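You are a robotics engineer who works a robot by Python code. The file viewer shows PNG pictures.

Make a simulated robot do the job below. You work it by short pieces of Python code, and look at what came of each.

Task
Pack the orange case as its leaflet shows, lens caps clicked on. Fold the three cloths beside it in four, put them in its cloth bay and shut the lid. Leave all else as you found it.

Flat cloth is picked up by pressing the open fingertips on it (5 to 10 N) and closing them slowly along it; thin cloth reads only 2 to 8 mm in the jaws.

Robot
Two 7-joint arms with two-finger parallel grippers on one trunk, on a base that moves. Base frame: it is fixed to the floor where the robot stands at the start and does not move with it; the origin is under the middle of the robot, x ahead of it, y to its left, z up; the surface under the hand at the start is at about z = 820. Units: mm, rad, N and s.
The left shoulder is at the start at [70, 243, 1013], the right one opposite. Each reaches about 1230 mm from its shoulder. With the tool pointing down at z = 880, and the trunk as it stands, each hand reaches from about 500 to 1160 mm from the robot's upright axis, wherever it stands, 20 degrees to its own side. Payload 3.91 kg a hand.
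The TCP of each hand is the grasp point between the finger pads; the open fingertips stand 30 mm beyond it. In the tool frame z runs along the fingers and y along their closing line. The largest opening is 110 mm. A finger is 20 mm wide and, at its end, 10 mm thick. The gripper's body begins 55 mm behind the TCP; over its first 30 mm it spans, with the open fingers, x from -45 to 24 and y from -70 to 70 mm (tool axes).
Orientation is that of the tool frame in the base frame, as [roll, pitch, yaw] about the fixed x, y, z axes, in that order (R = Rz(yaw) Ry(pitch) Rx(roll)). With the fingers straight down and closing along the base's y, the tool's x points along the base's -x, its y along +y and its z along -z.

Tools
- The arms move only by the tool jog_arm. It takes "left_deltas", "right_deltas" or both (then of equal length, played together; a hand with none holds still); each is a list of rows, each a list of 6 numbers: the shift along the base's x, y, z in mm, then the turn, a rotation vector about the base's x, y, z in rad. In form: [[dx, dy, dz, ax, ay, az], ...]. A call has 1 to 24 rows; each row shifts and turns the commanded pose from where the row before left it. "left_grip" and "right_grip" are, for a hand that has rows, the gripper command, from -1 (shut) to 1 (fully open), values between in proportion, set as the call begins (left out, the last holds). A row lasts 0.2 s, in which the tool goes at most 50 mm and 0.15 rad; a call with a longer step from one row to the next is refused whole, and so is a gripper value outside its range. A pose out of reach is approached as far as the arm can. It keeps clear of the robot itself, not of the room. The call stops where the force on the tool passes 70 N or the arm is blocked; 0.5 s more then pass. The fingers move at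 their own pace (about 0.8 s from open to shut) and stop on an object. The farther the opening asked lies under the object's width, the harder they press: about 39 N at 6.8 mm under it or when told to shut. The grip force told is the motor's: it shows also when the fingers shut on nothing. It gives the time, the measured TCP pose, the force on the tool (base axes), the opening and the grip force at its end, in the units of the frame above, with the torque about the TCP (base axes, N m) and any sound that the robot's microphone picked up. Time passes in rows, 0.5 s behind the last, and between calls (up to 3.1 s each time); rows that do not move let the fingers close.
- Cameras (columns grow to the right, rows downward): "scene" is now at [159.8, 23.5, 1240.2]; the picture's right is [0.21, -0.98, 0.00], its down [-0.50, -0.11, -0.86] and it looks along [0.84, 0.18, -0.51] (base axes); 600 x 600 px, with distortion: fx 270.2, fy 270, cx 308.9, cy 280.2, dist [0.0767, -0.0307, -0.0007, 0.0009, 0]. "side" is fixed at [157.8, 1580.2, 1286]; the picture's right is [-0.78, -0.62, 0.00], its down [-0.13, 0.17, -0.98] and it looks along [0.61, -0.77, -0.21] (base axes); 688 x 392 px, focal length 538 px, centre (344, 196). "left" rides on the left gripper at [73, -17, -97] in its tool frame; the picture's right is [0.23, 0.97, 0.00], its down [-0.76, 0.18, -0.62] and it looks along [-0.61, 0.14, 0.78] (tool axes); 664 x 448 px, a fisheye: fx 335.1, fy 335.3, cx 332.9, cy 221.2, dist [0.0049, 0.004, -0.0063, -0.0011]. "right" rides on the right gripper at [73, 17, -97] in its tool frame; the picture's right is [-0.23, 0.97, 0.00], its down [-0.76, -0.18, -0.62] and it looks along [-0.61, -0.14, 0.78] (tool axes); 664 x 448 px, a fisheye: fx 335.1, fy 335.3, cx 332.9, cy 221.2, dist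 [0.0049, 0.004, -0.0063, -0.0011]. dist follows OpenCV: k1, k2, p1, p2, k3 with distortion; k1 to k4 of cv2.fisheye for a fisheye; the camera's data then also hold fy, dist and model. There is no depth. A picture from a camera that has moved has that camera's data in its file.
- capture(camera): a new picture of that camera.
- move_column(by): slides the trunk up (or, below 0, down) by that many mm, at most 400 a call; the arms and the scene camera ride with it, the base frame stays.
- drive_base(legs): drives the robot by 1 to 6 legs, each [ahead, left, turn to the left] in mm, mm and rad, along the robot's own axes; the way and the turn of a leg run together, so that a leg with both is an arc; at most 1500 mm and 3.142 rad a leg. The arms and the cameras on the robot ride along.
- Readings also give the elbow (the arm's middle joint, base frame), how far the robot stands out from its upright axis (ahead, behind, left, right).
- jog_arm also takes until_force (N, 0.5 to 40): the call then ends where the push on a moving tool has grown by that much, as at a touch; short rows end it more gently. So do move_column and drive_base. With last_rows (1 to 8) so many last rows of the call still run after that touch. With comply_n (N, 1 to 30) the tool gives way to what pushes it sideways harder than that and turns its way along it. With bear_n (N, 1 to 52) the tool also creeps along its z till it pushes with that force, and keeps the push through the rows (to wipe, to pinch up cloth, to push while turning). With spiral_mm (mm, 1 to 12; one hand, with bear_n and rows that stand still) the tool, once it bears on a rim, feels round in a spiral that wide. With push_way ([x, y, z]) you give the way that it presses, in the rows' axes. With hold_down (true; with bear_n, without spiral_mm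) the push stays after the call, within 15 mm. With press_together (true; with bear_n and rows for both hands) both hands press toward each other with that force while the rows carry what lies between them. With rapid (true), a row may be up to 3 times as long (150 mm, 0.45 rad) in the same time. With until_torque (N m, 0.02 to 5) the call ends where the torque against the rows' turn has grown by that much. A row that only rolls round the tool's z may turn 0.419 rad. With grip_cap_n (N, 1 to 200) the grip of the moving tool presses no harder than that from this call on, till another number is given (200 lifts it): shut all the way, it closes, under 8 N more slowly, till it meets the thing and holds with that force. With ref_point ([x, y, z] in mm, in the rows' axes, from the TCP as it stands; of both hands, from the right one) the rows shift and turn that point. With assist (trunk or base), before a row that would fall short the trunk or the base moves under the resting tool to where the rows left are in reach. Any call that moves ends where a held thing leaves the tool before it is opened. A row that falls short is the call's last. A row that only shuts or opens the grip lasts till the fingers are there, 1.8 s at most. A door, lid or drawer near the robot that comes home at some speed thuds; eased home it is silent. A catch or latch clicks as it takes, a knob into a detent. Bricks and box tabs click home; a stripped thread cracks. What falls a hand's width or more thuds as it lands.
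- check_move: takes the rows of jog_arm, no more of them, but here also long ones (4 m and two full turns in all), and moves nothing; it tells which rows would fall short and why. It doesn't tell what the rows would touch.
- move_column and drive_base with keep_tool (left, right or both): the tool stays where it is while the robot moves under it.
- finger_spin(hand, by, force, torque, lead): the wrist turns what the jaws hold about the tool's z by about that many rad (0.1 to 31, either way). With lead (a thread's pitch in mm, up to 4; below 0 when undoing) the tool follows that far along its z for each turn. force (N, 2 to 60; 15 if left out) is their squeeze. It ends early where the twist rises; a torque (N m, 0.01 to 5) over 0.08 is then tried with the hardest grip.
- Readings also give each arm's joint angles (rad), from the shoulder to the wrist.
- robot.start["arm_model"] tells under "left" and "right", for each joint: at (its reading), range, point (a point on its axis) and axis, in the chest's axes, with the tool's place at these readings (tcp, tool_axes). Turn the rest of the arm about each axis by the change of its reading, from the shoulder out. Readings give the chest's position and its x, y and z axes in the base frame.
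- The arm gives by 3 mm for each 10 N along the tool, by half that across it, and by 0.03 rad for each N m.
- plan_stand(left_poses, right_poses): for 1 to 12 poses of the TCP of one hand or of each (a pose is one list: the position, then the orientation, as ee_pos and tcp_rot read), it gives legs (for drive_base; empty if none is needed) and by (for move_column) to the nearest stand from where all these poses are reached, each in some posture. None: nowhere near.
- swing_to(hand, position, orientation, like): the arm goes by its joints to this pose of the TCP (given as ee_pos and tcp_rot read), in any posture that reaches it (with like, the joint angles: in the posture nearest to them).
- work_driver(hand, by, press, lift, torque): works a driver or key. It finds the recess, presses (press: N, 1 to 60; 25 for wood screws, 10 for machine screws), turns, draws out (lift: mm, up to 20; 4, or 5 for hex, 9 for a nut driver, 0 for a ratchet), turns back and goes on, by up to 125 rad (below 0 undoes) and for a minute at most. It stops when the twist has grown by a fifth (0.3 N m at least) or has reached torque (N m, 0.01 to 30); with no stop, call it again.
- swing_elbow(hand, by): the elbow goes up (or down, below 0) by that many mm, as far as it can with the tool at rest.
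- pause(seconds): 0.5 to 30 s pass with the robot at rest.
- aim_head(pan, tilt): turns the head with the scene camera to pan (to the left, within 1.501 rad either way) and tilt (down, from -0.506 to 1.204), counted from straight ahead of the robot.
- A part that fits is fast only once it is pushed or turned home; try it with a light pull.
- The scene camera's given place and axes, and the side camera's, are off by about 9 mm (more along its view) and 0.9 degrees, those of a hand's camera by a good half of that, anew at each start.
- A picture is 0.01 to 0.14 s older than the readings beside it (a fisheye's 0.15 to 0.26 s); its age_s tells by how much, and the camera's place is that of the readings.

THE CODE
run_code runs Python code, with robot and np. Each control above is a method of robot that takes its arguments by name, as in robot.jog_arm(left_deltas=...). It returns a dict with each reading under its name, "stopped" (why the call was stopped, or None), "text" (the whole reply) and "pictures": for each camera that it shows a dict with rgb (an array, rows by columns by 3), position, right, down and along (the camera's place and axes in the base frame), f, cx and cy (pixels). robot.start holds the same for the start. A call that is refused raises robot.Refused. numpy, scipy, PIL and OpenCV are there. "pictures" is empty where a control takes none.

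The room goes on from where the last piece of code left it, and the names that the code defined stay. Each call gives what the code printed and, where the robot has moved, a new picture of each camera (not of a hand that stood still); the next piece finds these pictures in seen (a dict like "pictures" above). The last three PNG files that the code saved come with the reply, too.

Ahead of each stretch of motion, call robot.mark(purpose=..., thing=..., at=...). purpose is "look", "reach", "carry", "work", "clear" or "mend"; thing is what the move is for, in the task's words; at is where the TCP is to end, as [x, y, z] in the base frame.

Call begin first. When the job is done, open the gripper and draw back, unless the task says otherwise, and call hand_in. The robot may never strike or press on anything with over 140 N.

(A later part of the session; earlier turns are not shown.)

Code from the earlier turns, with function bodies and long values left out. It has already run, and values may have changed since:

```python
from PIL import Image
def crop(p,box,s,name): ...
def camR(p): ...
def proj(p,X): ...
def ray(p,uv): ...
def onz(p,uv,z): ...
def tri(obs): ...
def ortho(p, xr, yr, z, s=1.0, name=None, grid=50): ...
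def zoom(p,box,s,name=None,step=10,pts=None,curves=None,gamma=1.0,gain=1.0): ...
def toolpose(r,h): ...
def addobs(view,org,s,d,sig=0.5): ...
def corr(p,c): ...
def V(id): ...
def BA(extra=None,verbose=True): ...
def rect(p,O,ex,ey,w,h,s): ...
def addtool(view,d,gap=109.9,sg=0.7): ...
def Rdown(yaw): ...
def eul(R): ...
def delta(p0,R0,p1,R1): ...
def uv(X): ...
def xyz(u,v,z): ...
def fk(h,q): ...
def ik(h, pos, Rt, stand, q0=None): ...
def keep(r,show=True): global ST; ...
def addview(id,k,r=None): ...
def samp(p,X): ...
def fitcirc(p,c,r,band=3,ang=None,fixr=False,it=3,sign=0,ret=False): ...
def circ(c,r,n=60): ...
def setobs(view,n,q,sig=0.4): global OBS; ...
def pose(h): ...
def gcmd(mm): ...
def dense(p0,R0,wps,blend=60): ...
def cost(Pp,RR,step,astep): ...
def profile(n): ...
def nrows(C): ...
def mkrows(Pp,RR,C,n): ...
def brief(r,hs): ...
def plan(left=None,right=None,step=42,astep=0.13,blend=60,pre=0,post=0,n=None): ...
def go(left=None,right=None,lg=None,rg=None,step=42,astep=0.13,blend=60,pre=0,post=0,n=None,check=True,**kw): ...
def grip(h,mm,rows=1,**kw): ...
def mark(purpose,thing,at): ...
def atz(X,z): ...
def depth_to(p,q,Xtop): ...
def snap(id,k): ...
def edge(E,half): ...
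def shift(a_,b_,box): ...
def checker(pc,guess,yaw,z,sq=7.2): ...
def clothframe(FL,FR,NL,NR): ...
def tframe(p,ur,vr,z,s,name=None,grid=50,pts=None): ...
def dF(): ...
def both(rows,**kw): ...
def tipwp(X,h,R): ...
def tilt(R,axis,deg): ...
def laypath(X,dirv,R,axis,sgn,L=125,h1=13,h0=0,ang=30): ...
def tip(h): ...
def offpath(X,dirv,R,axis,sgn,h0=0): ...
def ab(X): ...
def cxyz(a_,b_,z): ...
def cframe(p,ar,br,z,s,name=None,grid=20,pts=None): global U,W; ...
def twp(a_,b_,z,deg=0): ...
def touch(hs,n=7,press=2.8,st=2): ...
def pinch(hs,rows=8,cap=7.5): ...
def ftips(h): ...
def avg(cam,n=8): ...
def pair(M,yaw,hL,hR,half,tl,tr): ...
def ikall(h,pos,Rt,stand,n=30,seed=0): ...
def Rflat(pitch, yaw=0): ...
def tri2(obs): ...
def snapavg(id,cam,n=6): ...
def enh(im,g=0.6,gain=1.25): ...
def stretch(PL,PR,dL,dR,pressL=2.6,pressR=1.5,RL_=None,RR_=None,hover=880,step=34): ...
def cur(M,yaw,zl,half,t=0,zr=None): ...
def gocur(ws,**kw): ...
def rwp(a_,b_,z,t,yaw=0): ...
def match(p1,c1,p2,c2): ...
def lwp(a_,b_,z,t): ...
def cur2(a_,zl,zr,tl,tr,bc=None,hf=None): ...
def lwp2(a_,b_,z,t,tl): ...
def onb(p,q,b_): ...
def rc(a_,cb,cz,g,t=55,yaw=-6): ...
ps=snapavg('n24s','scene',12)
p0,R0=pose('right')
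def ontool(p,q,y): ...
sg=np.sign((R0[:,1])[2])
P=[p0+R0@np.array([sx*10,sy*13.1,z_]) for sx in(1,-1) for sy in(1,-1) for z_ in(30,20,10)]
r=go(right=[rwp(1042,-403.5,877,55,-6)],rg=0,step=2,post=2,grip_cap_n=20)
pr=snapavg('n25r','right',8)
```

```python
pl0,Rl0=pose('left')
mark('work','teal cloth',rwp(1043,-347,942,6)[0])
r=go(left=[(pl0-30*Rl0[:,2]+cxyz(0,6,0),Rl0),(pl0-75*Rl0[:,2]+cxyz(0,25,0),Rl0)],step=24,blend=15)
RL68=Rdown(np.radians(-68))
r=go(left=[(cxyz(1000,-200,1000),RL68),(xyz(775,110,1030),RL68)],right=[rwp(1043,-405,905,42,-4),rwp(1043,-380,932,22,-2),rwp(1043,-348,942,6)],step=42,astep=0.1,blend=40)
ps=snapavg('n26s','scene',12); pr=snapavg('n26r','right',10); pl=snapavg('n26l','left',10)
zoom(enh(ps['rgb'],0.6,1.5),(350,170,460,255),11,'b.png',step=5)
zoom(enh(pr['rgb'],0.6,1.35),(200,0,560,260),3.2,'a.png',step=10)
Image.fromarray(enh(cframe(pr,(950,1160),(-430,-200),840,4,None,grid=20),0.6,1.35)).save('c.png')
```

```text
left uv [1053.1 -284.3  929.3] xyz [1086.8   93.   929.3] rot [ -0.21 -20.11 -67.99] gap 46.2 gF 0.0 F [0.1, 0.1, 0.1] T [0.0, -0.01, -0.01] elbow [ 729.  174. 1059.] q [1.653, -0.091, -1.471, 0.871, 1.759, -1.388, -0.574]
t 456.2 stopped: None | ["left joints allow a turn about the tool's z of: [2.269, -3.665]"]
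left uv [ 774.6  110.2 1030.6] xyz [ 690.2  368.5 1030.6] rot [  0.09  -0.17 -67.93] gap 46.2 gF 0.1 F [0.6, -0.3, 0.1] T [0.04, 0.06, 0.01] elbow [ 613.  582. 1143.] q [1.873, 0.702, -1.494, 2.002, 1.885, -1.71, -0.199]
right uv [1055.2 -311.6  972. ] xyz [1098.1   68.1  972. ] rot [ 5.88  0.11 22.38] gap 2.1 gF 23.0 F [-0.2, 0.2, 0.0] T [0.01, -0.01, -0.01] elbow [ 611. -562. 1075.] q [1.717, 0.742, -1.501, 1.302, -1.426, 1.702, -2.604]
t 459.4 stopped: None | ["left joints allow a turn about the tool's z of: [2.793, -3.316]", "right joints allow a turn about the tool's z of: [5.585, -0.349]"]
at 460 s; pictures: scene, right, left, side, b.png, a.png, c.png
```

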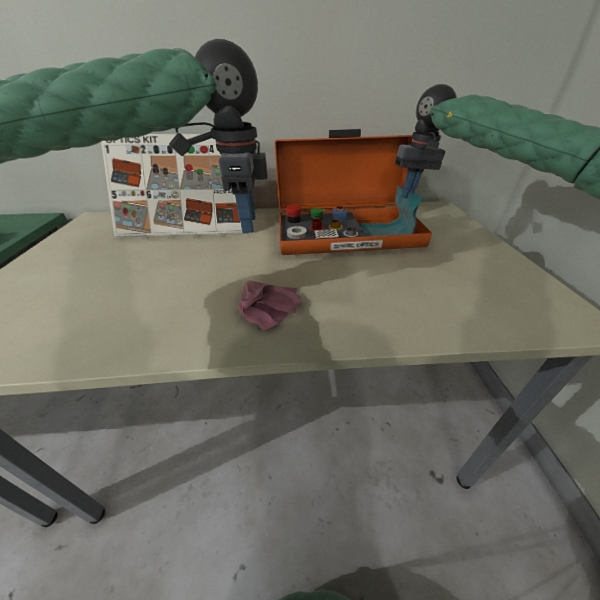

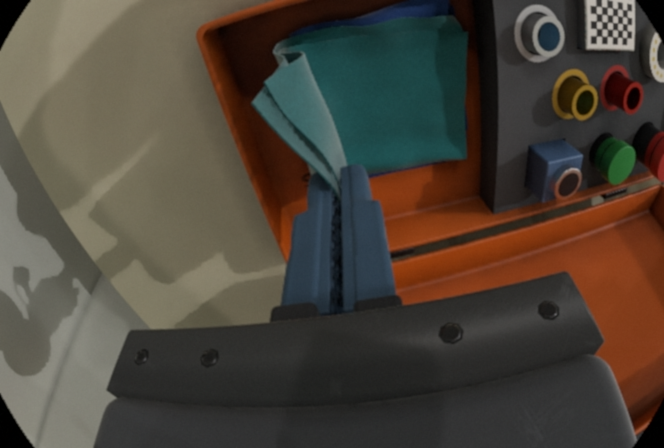

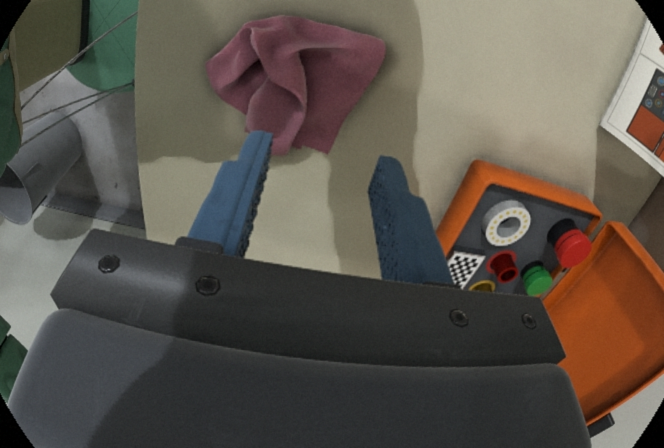

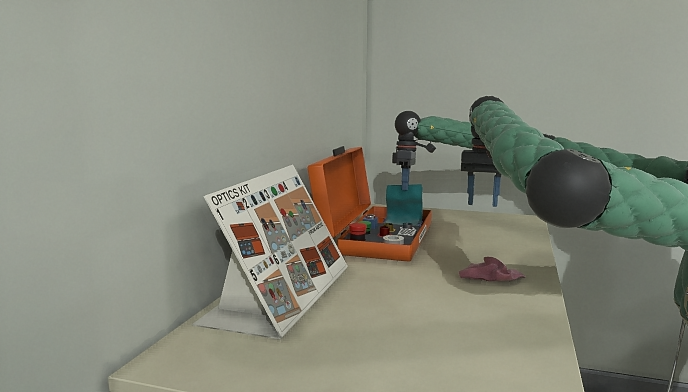

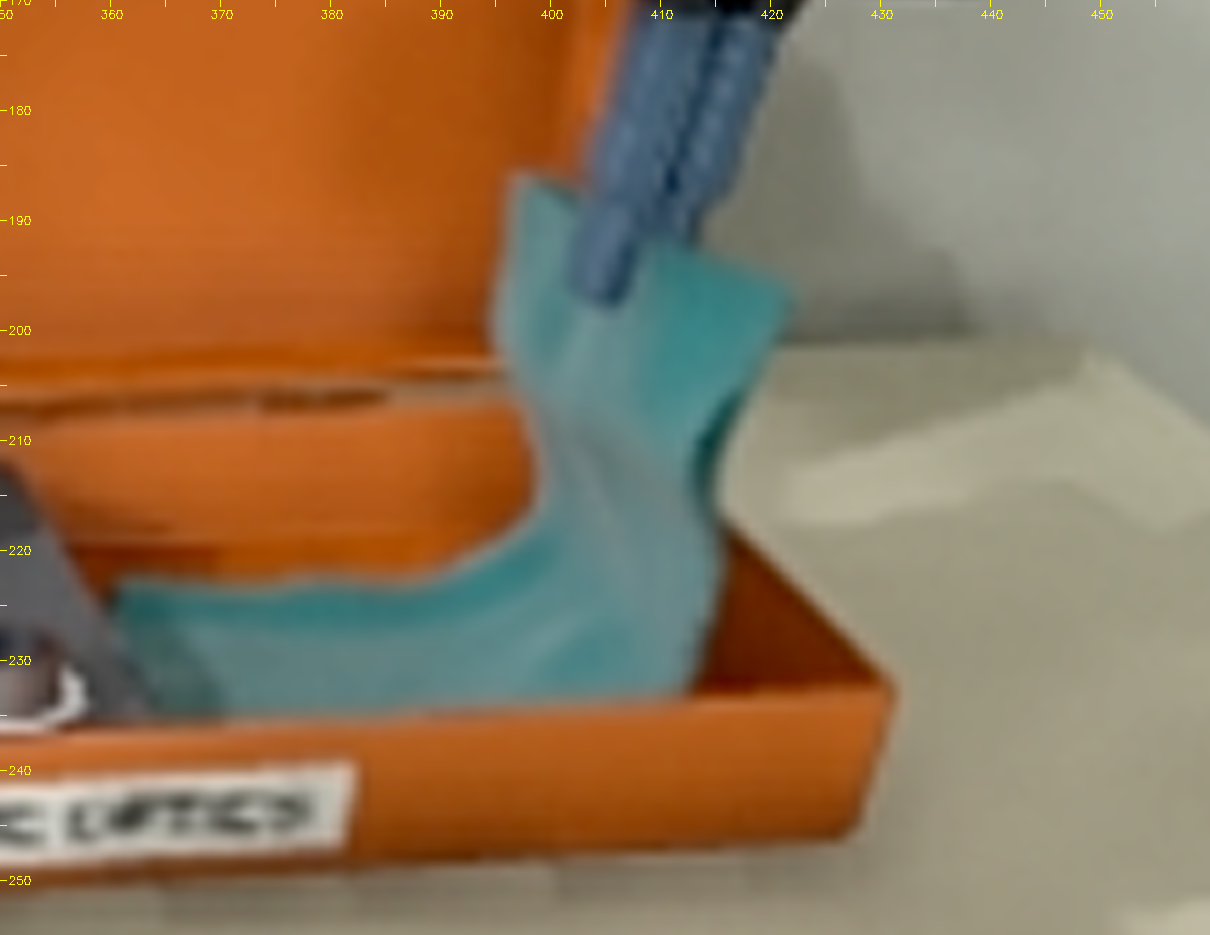

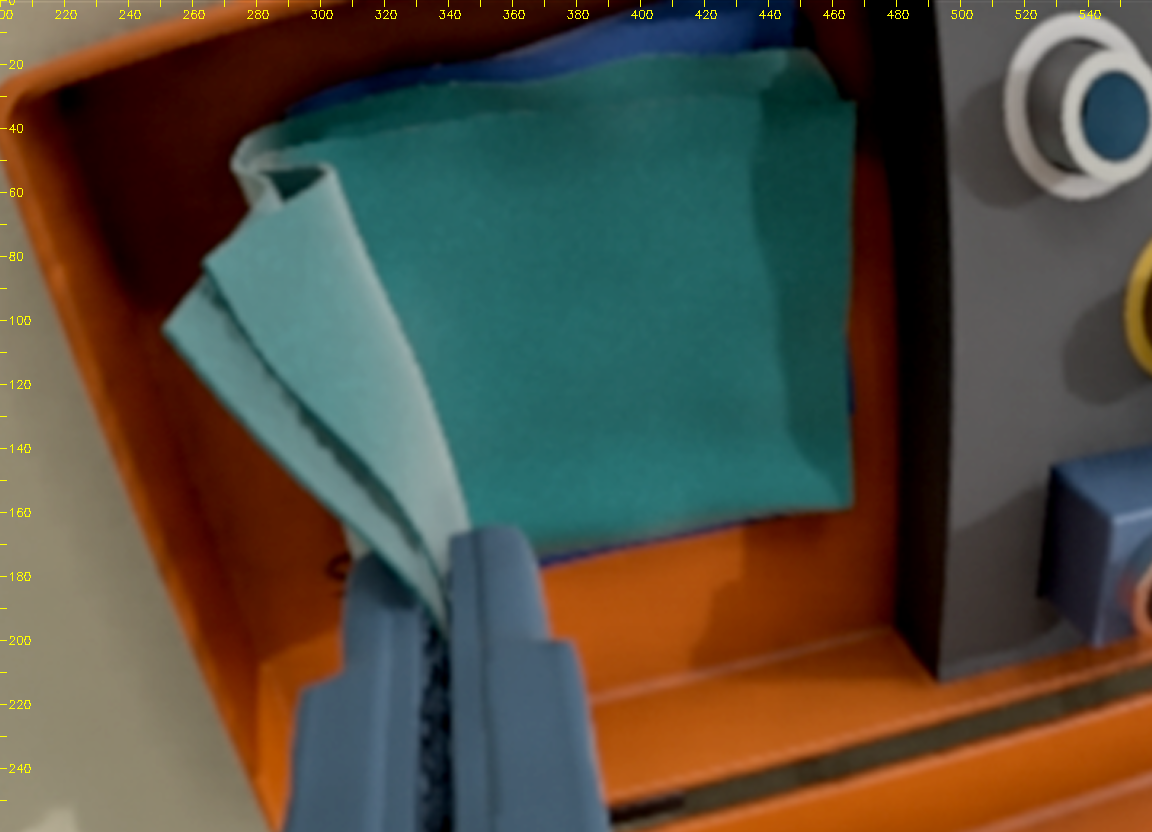

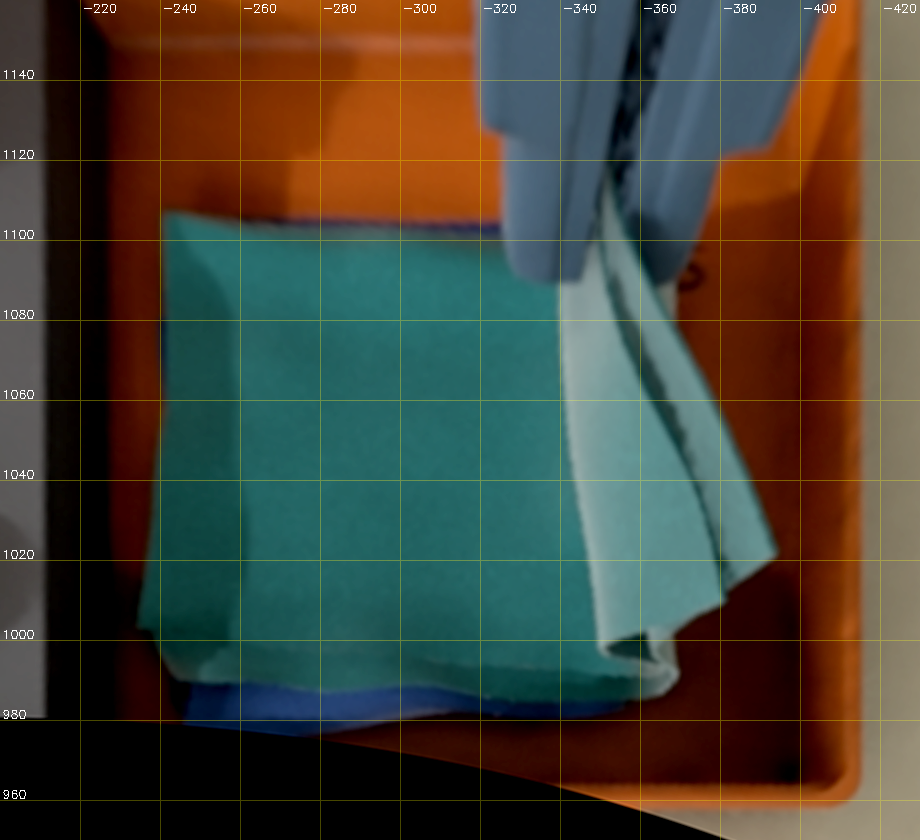

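```python
wp=[rwp(1043,-305,930,-10),rwp(1043,-270,898,-18),rwp(1043,-254,866,-20),rwp(1043,-250,851,-20)]
mark('work','teal cloth',wp[-1][0])
r=go(right=wp,step=22,blend=30)
ps=snapavg('n27s','scene',12); pr=snapavg('n27r','right',10)
zoom(enh(ps['rgb']),(350,200,425,245),15,'b.png',step=5)
zoom(enh(pr['rgb'],0.55,1.3),(130,20,460,300),3.6,'a.png',step=10)
Image.fromarray(enh(cframe(pr,(950,1160),(-410,-200),845,4,None,grid=20),0.6,1.35)).save('c.png')
```

```text
right uv [1051.  -201.5  879.1] xyz [1056.5  170.1  879.1] rot [-20.09  -0.4   21.98] gap 2.1 gF 22.4 F [0.3, 0.5, -0.2] T [-0.05, 0.06, -0.02] elbow [ 668. -475. 1079.] q [1.726, 0.55, -1.71, 1.382, -1.695, 1.773, -2.379]
t 462.4 stopped: None | ["right joints allow a turn about the tool's z of: [5.411, -0.524]"]
at 463 s; pictures: scene, right, side, b.png, a.png, c.png
```

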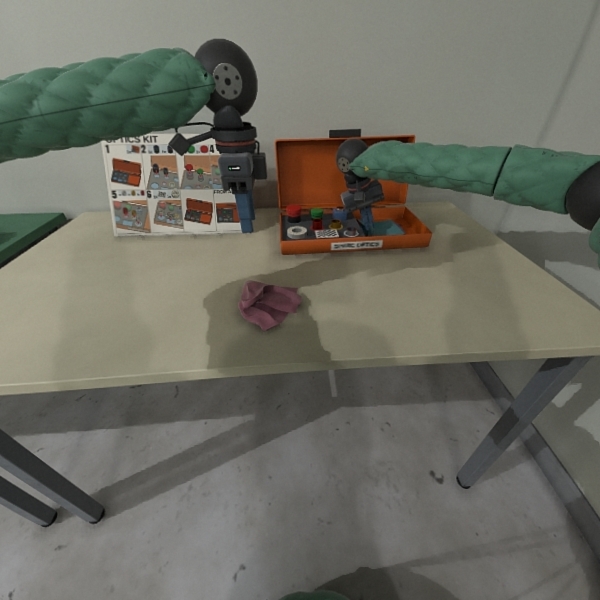

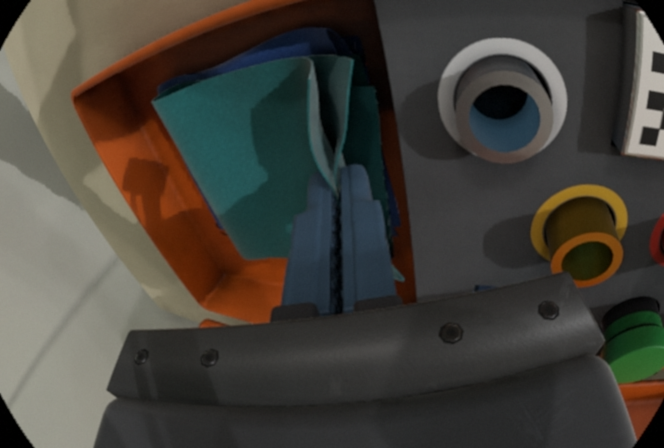

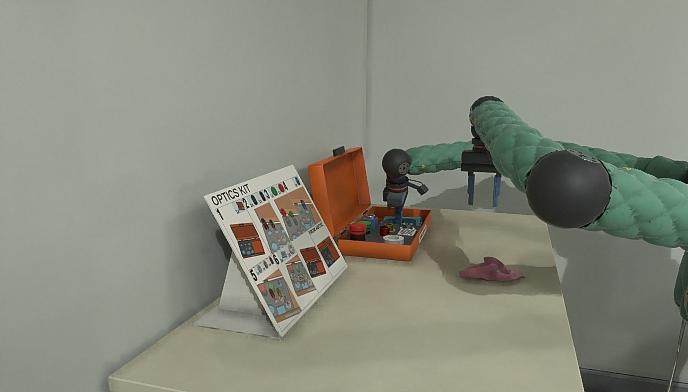

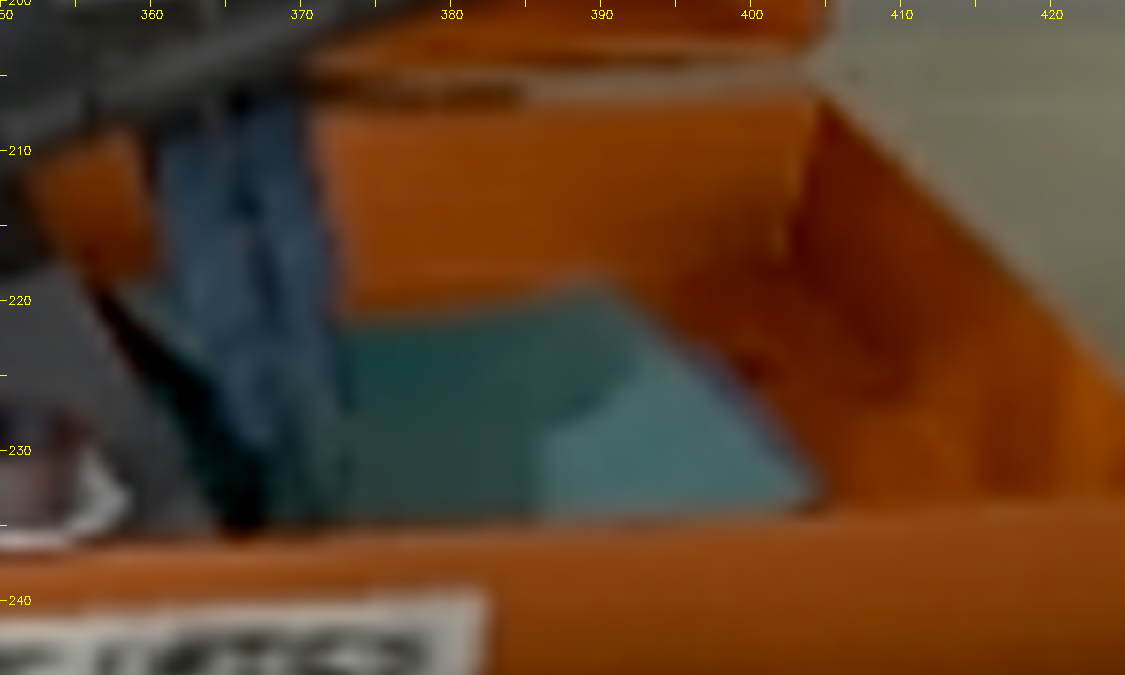

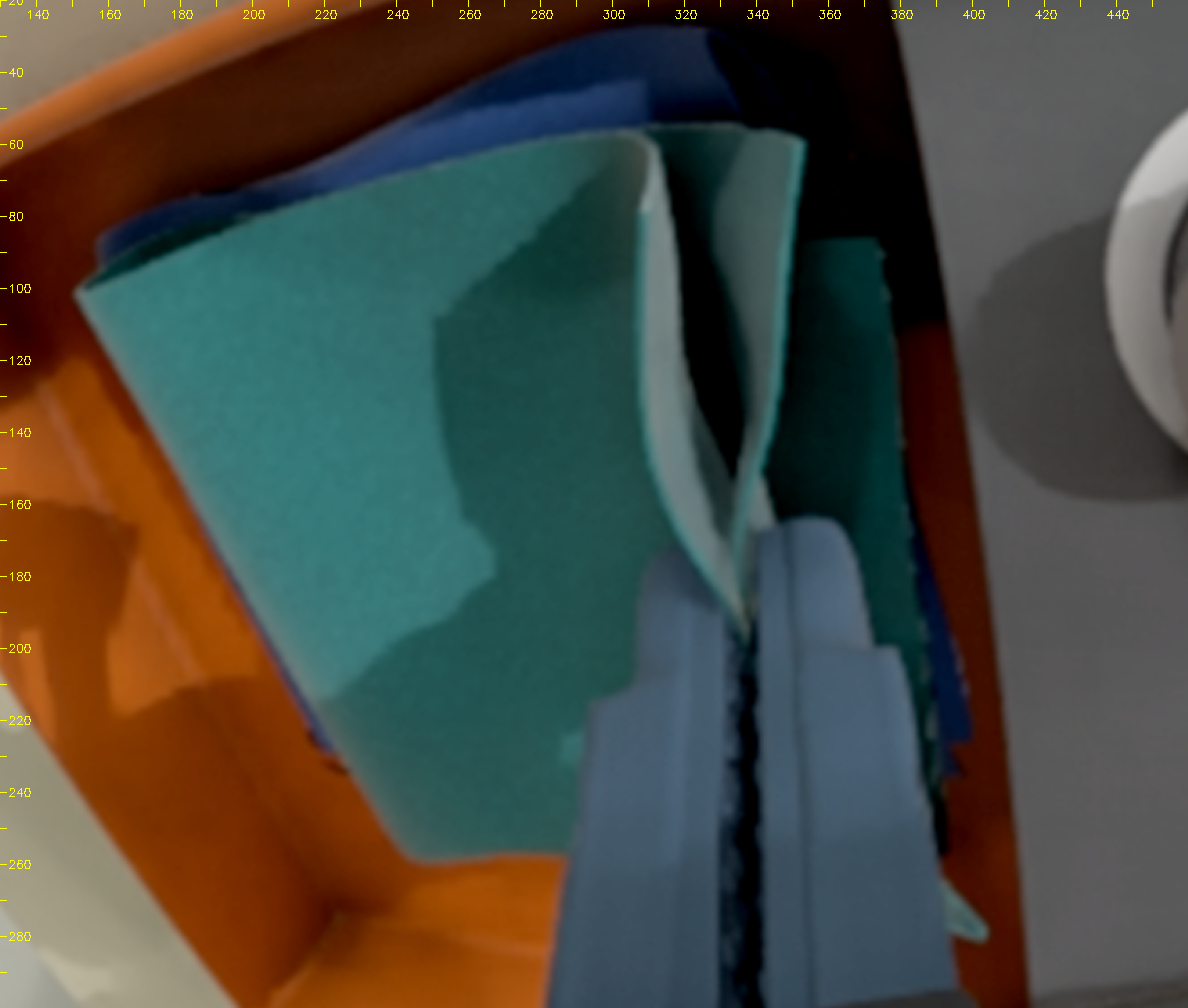

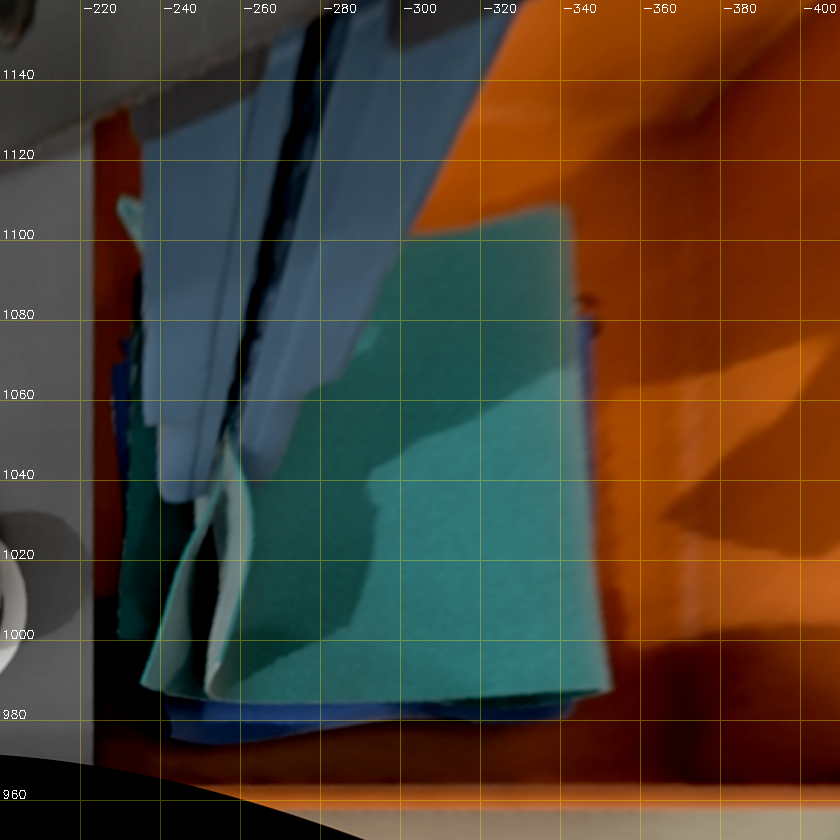

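```python
mark('clear','teal cloth',rwp(1045,-270,930,0)[0])
grip('right',16,1,grip_cap_n=200)
wp=[rwp(1043,-243,858,-20),rwp(1043,-236,872,-18),rwp(1045,-268,930,0)]
r=go(right=wp,step=18,blend=12)
pr=snapavg('n28r','right',8); ps=snapavg('n28s','scene',10)
im=cframe(pr,(950,1170),(-410,-200),846,4.2,None,grid=20); Image.fromarray(enh(im)).save('b.png')
zoom(enh(ps['rgb']),(350,200,425,245),15,'c.png',step=5)
zoom(enh(pr['rgb'],0.55,1.3),(170,0,470,240),4,'a.png',step=10)
```

```text
right uv [1051.  -202.6  879.5] xyz [1056.9  169.1  879.5] rot [-20.09  -0.29  21.98] gap 16.1 gF 0.1 F [0.1, 0.3, 0.0] T [-0.03, 0.04, -0.01] elbow [ 667. -476. 1079.] q [1.726, 0.552, -1.71, 1.382, -1.693, 1.773, -2.381]
t 463.1 stopped: None | ["right joints allow a turn about the tool's z of: [5.411, -0.524]"]
right uv [1054.9 -228.8  959.3] xyz [1069.5  145.8  959.3] rot [ 0.02  0.29 22.21] gap 16.1 gF 0.0 F [-0.2, 0.2, -0.1] T [-0.02, 0.0, -0.01] elbow [ 643. -517. 1081.] q [1.724, 0.641, -1.536, 1.335, -1.484, 1.719, -2.482]
t 465.2 stopped: None | ["right joints allow a turn about the tool's z of: [5.411, -0.349]"]
at 465 s; pictures: scene, right, side, b.png, c.png, a.png
```

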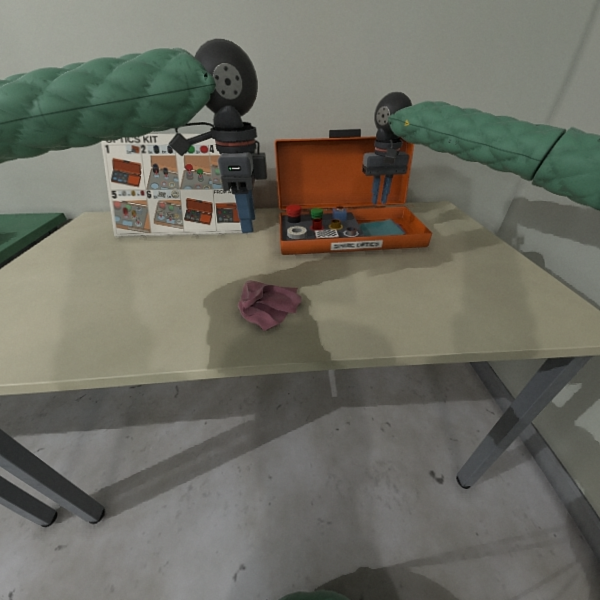

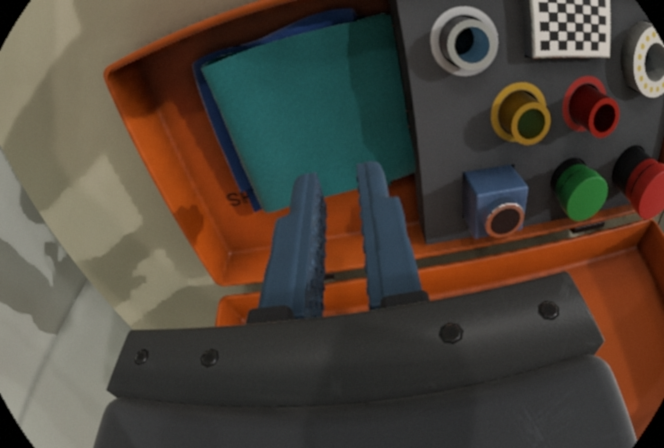

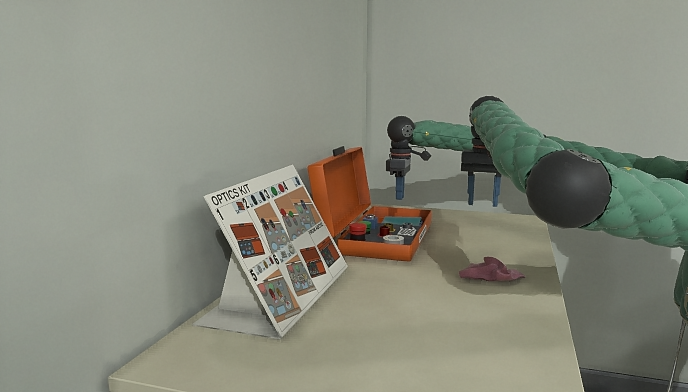

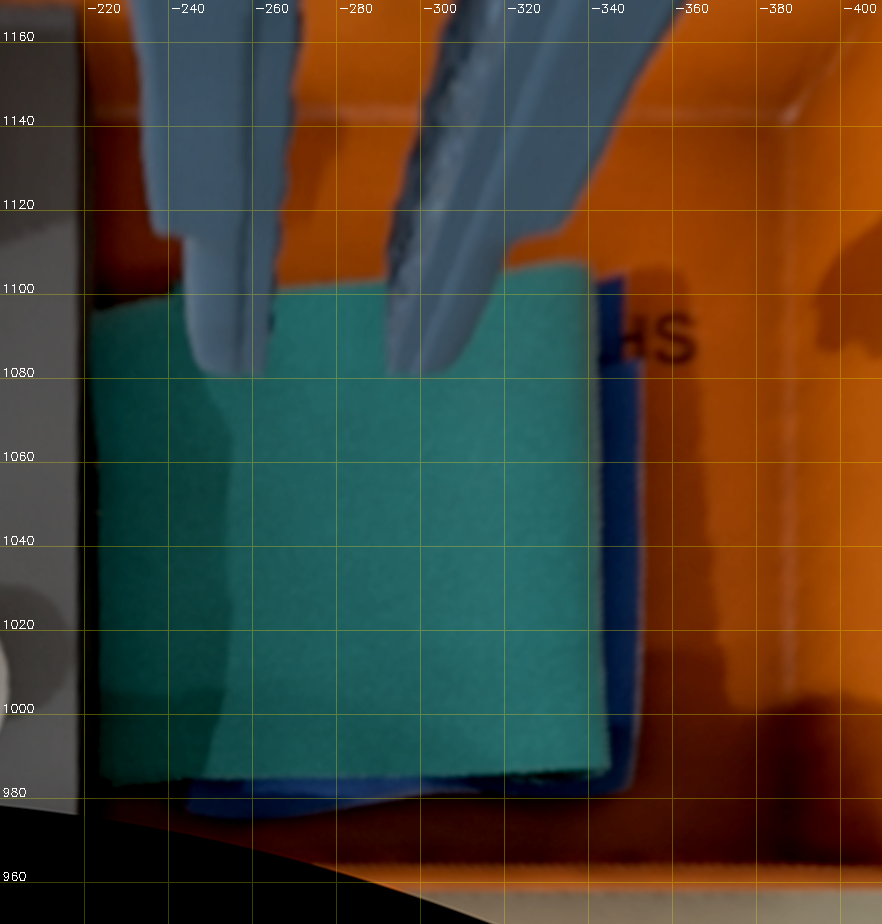

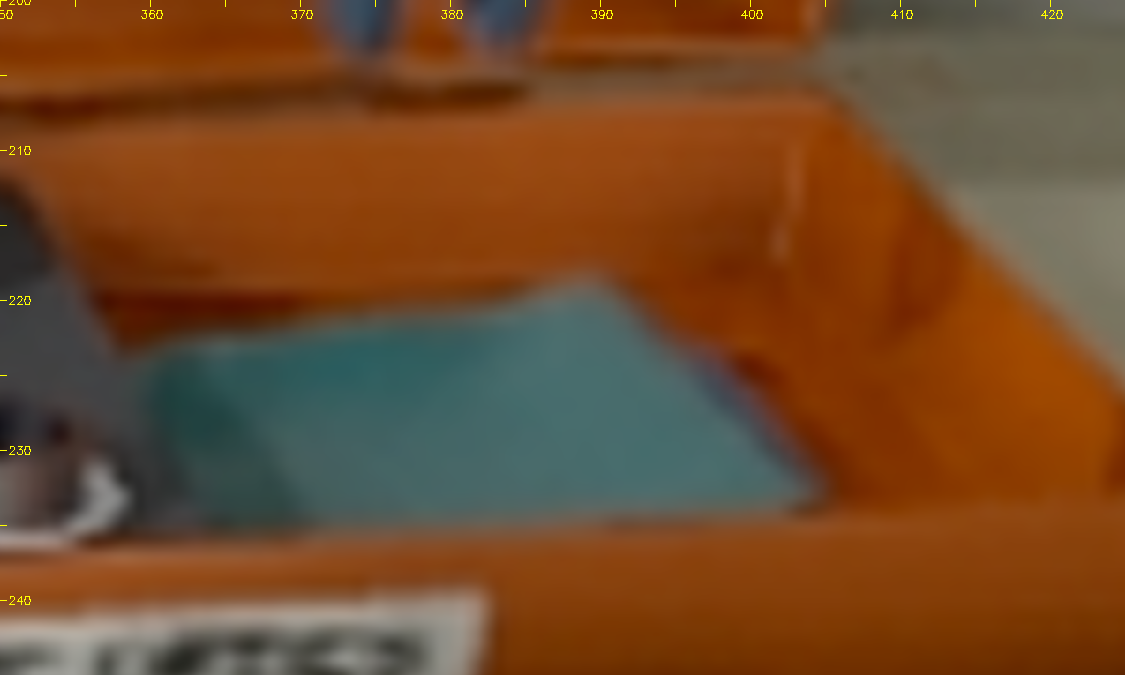

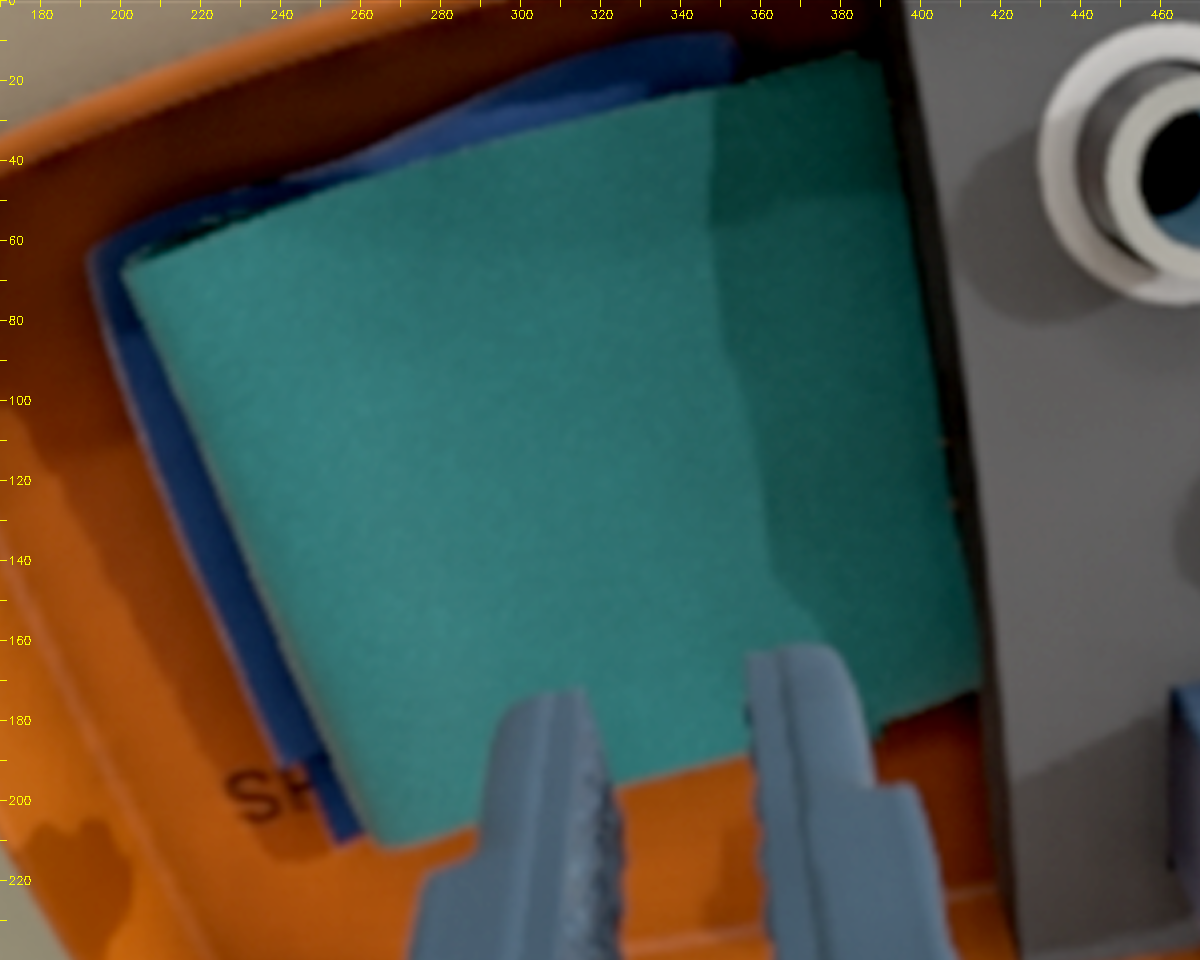

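```python
pl=snapavg('n29l','left',14); ps=snapavg('n29s','scene',16); pd=snapavg('n29d','side',14)
zoom(enh(pl['rgb'],0.65,1.45),(195,0,400,170),6,'a.png',step=10)
ims=[enh(tframe(p,(640,860),(-20,180),824,3.2,None,grid=20),0.65,1.45) for p in(pl,ps)]
Image.fromarray(np.hstack(ims)).save('b.png')
zoom(enh(pd['rgb'],0.7,1.3),(450,245,535,290),14,'c.png',step=5)
```

```text
at 465 s; pictures: a.png, b.png, c.png
```

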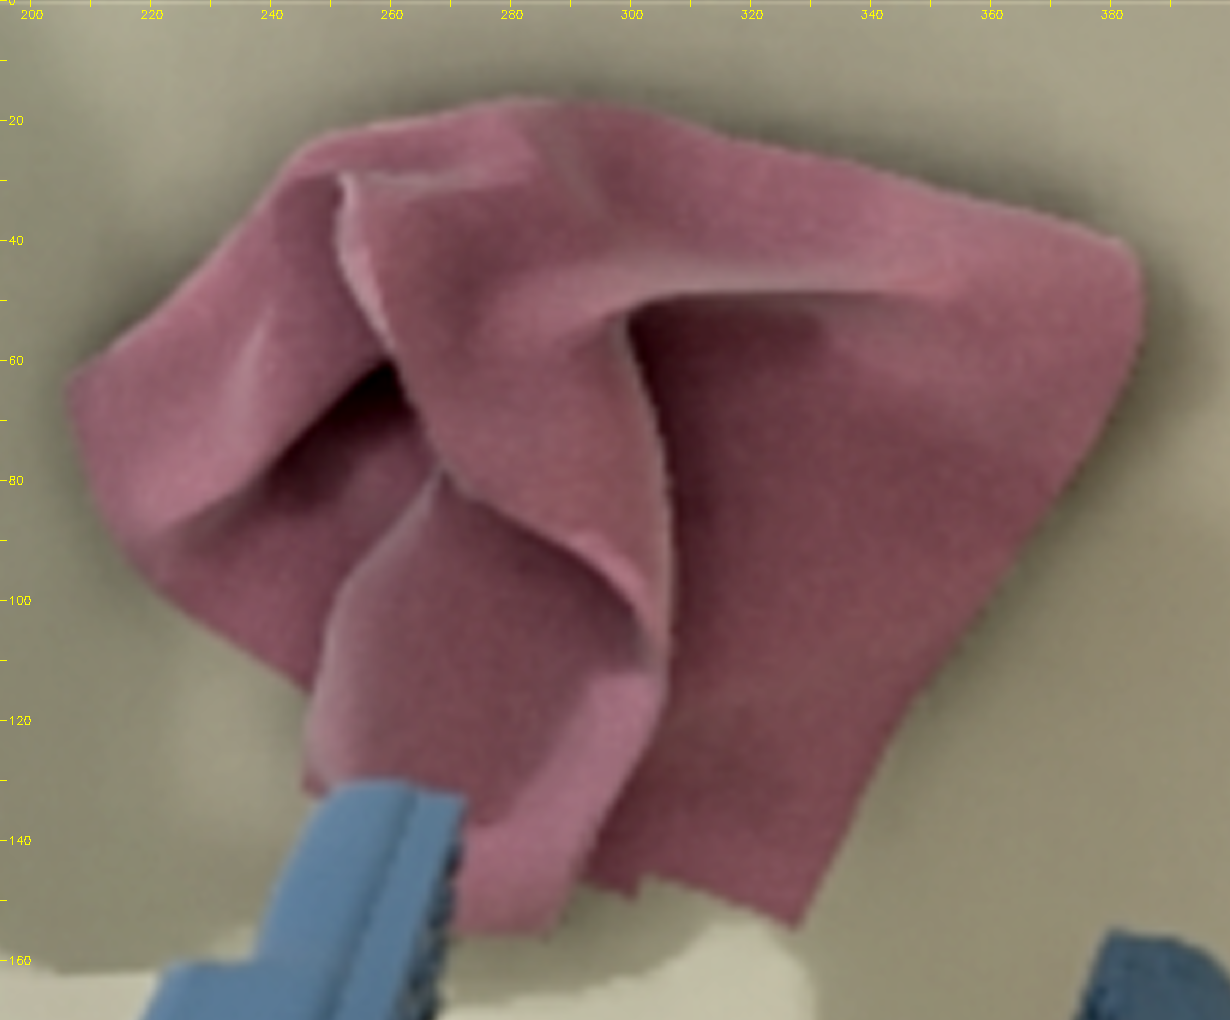

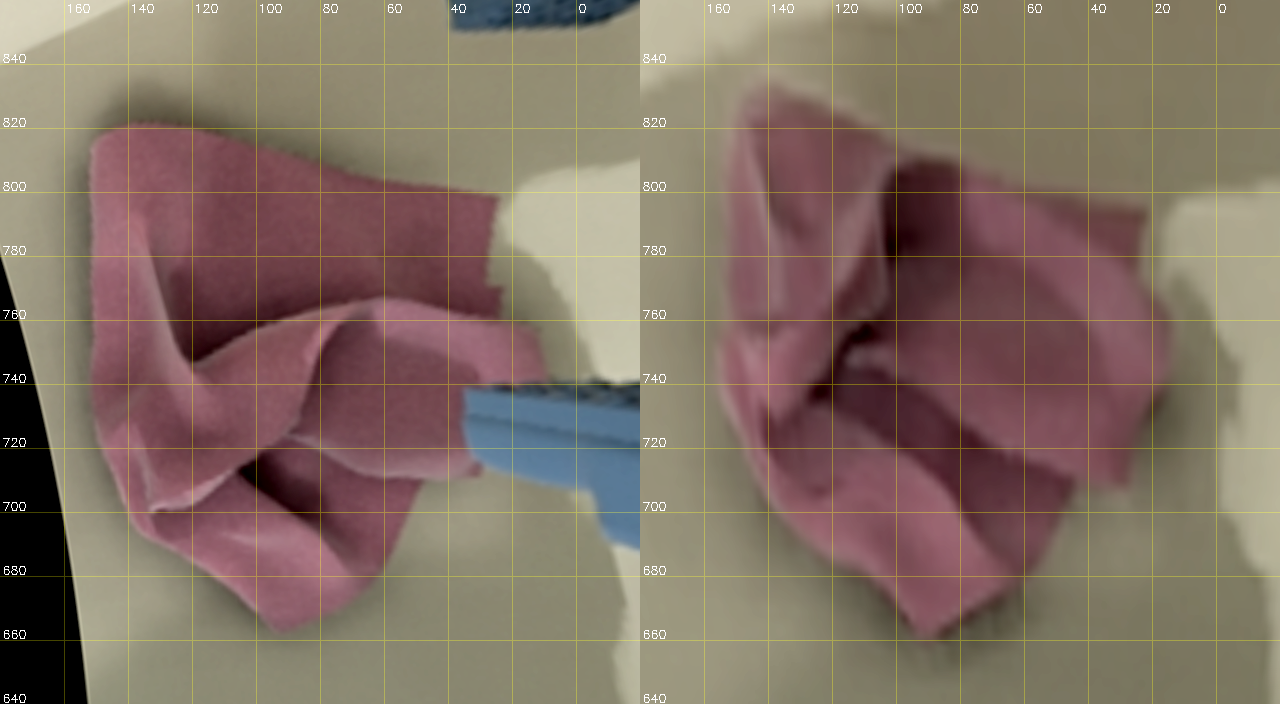

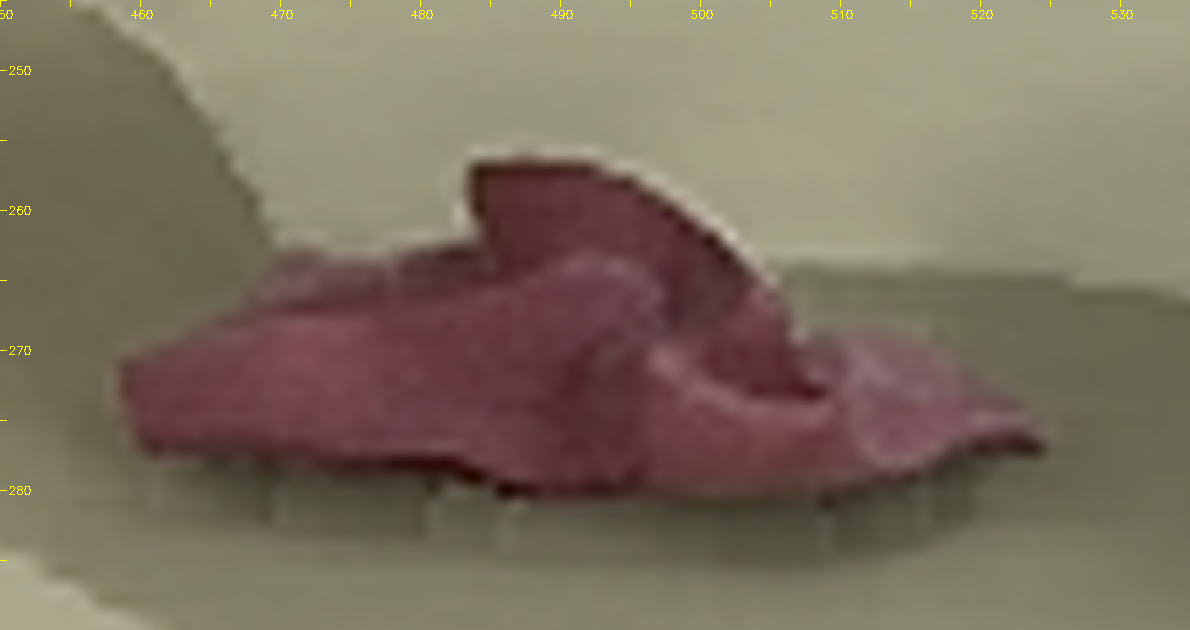

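```python
RA=Rdown(np.radians(9)); PA=xyz(788,62,0)
mark('reach','pink cloth',atz(PA,853))
r=go(left=[(xyz(740,330,1040),RL68)],right=[(xyz(960,-150,985),Rdown(np.radians(18))),(xyz(815,35,940),RA),(atz(PA,895),RA)],rg=41,step=42,blend=60)
ps=snapavg('n30s','scene',8); pr=snapavg('n30r','right',10)
F=[PA+RA@np.array([sx*10,sy*y_,0]) for sx in(1,-1) for sy in(1,-1) for y_ in(20.5,30.5)]
Image.fromarray(enh(tframe(pr,(680,860),(-20,180),824,5,None,grid=20,pts=F),0.65,1.45)).save('a.png')
```

```text
left uv [ 740.9  328.2 1039.8] xyz [ 584.   561.8 1039.8] rot [ -0.02  -0.17 -67.93] gap 46.2 gF 0.1 F [0.2, -0.2, -0.2] T [0.01, 0.01, 0.0] elbow [ 462.  727. 1099.] q [1.878, 1.098, -1.457, 2.1, 1.887, -1.822, -0.48]
right uv [787.7  61.2 894.7] xyz [719.3 326.9 894.7] rot [-0.09  0.    9.09] gap 41.3 gF 0.1 F [0.2, 0.2, 0.0] T [-0.03, 0.04, 0.01] elbow [ 688. -434. 1072.] q [1.693, 0.464, -1.553, 1.932, -1.45, 1.597, -1.485]
t 468.8 stopped: None | ["left joints allow a turn about the tool's z of: [2.443, -3.491]", "right joints allow a turn about the tool's z of: [4.538, -1.396]"]
at 469 s; pictures: scene, right, left, side, a.png
```

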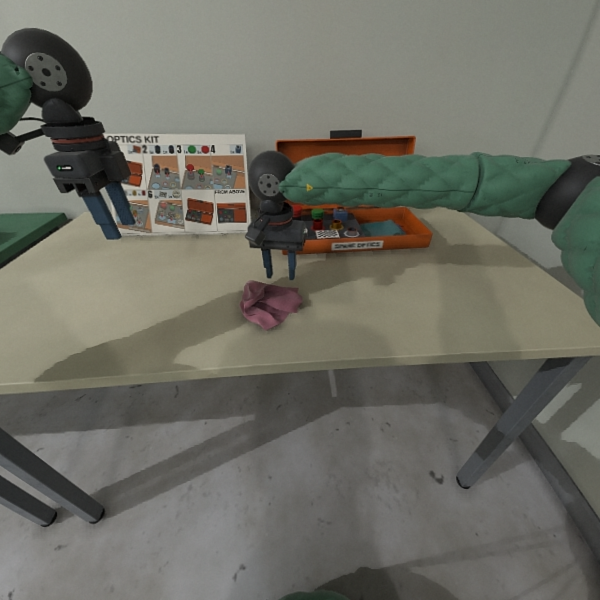

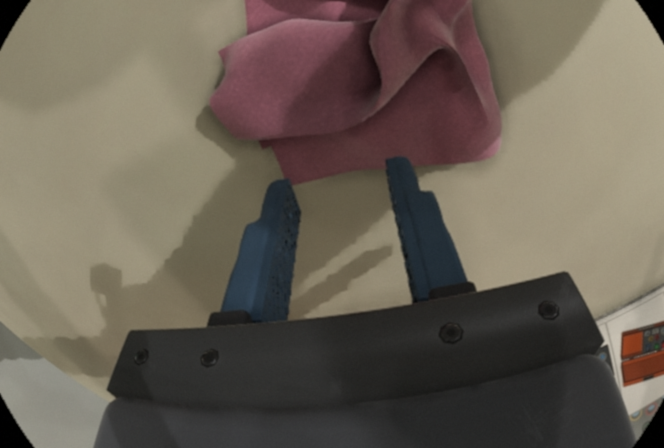

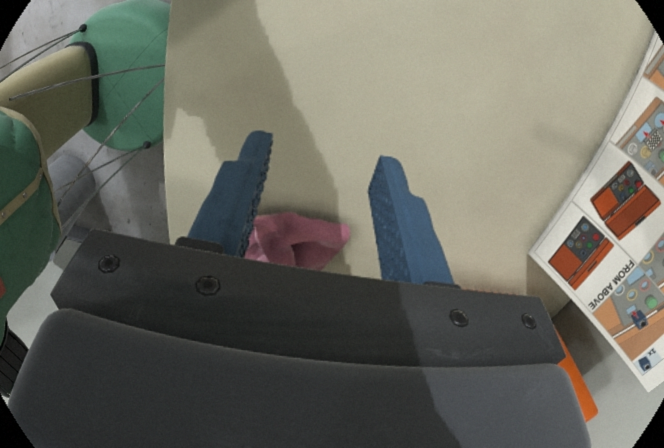

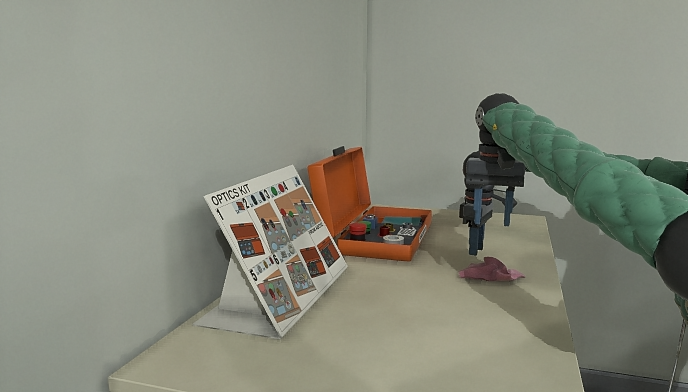

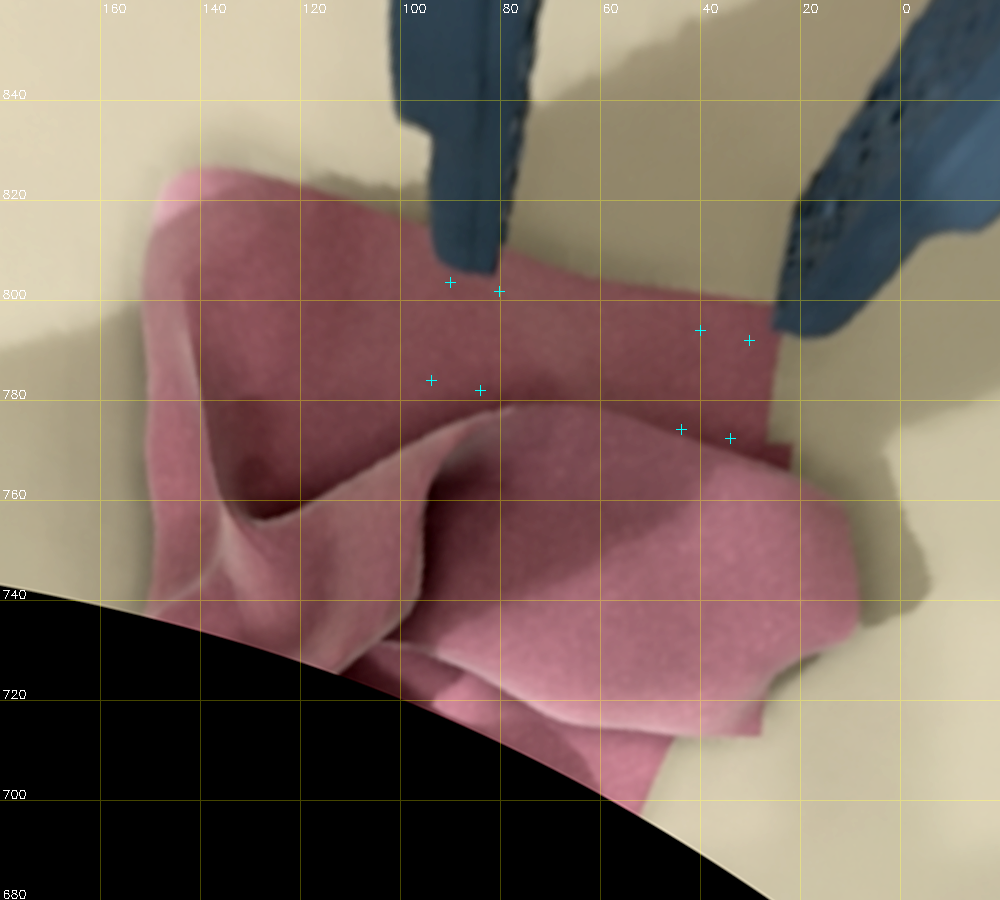

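```python
PA=xyz(791,66,0)
r=go(right=[(atz(PA,859),RA)],step=16)
r=touch(['right'],n=7,press=2.8,st=1.7)
if r['right_ft_force'][2]>3.5: r=pinch(['right'],rows=6)
pr=snapavg('n31r','right',8)
zoom(enh(pr['rgb'],0.65,1.4),(160,0,560,280),3,'a.png',step=10)
```

```text
right uv [791.   66.6 859.3] xyz [720.5 333.1 859.3] rot [-0.09  0.11  9.09] gap 41.3 gF 0.1 F [0.0, 0.2, 0.7] T [-0.02, 0.01, 0.01] elbow [ 693. -429. 1052.] q [1.655, 0.456, -1.578, 1.927, -1.497, 1.571, -1.484]
t 470.0 stopped: None | ["right joints allow a turn about the tool's z of: [4.538, -1.396]"]
right uv [790.9  66.  852.1] xyz [720.6 332.5 852.1] rot [0.09 0.11 9.09] gap 41.3 gF 0.0 F [0.3, 0.0, 5.5] T [0.12, 0.07, -0.01] elbow [ 693. -430. 1047.] q [1.646, 0.457, -1.581, 1.927, -1.508, 1.562, -1.485]
t 472.2 stopped: None | ["right joints allow a turn about the tool's z of: [4.538, -1.396]", 'a touch in row 6; it went on from row 8']
right uv [790.8  66.4 852.1] xyz [720.4 332.9 852.1] rot [-0.21 -0.11  8.97] gap 2.8 gF 9.2 F [0.3, -0.5, 5.9] T [0.02, 0.08, 0.0] elbow [ 693. -428. 1048.] q [1.646, 0.454, -1.583, 1.927, -1.508, 1.567, -1.482]
t 476.2 stopped: None | ["right joints allow a turn about the tool's z of: [4.538, -1.396]"]
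at 476 s; pictures: scene, right, side, a.png
```

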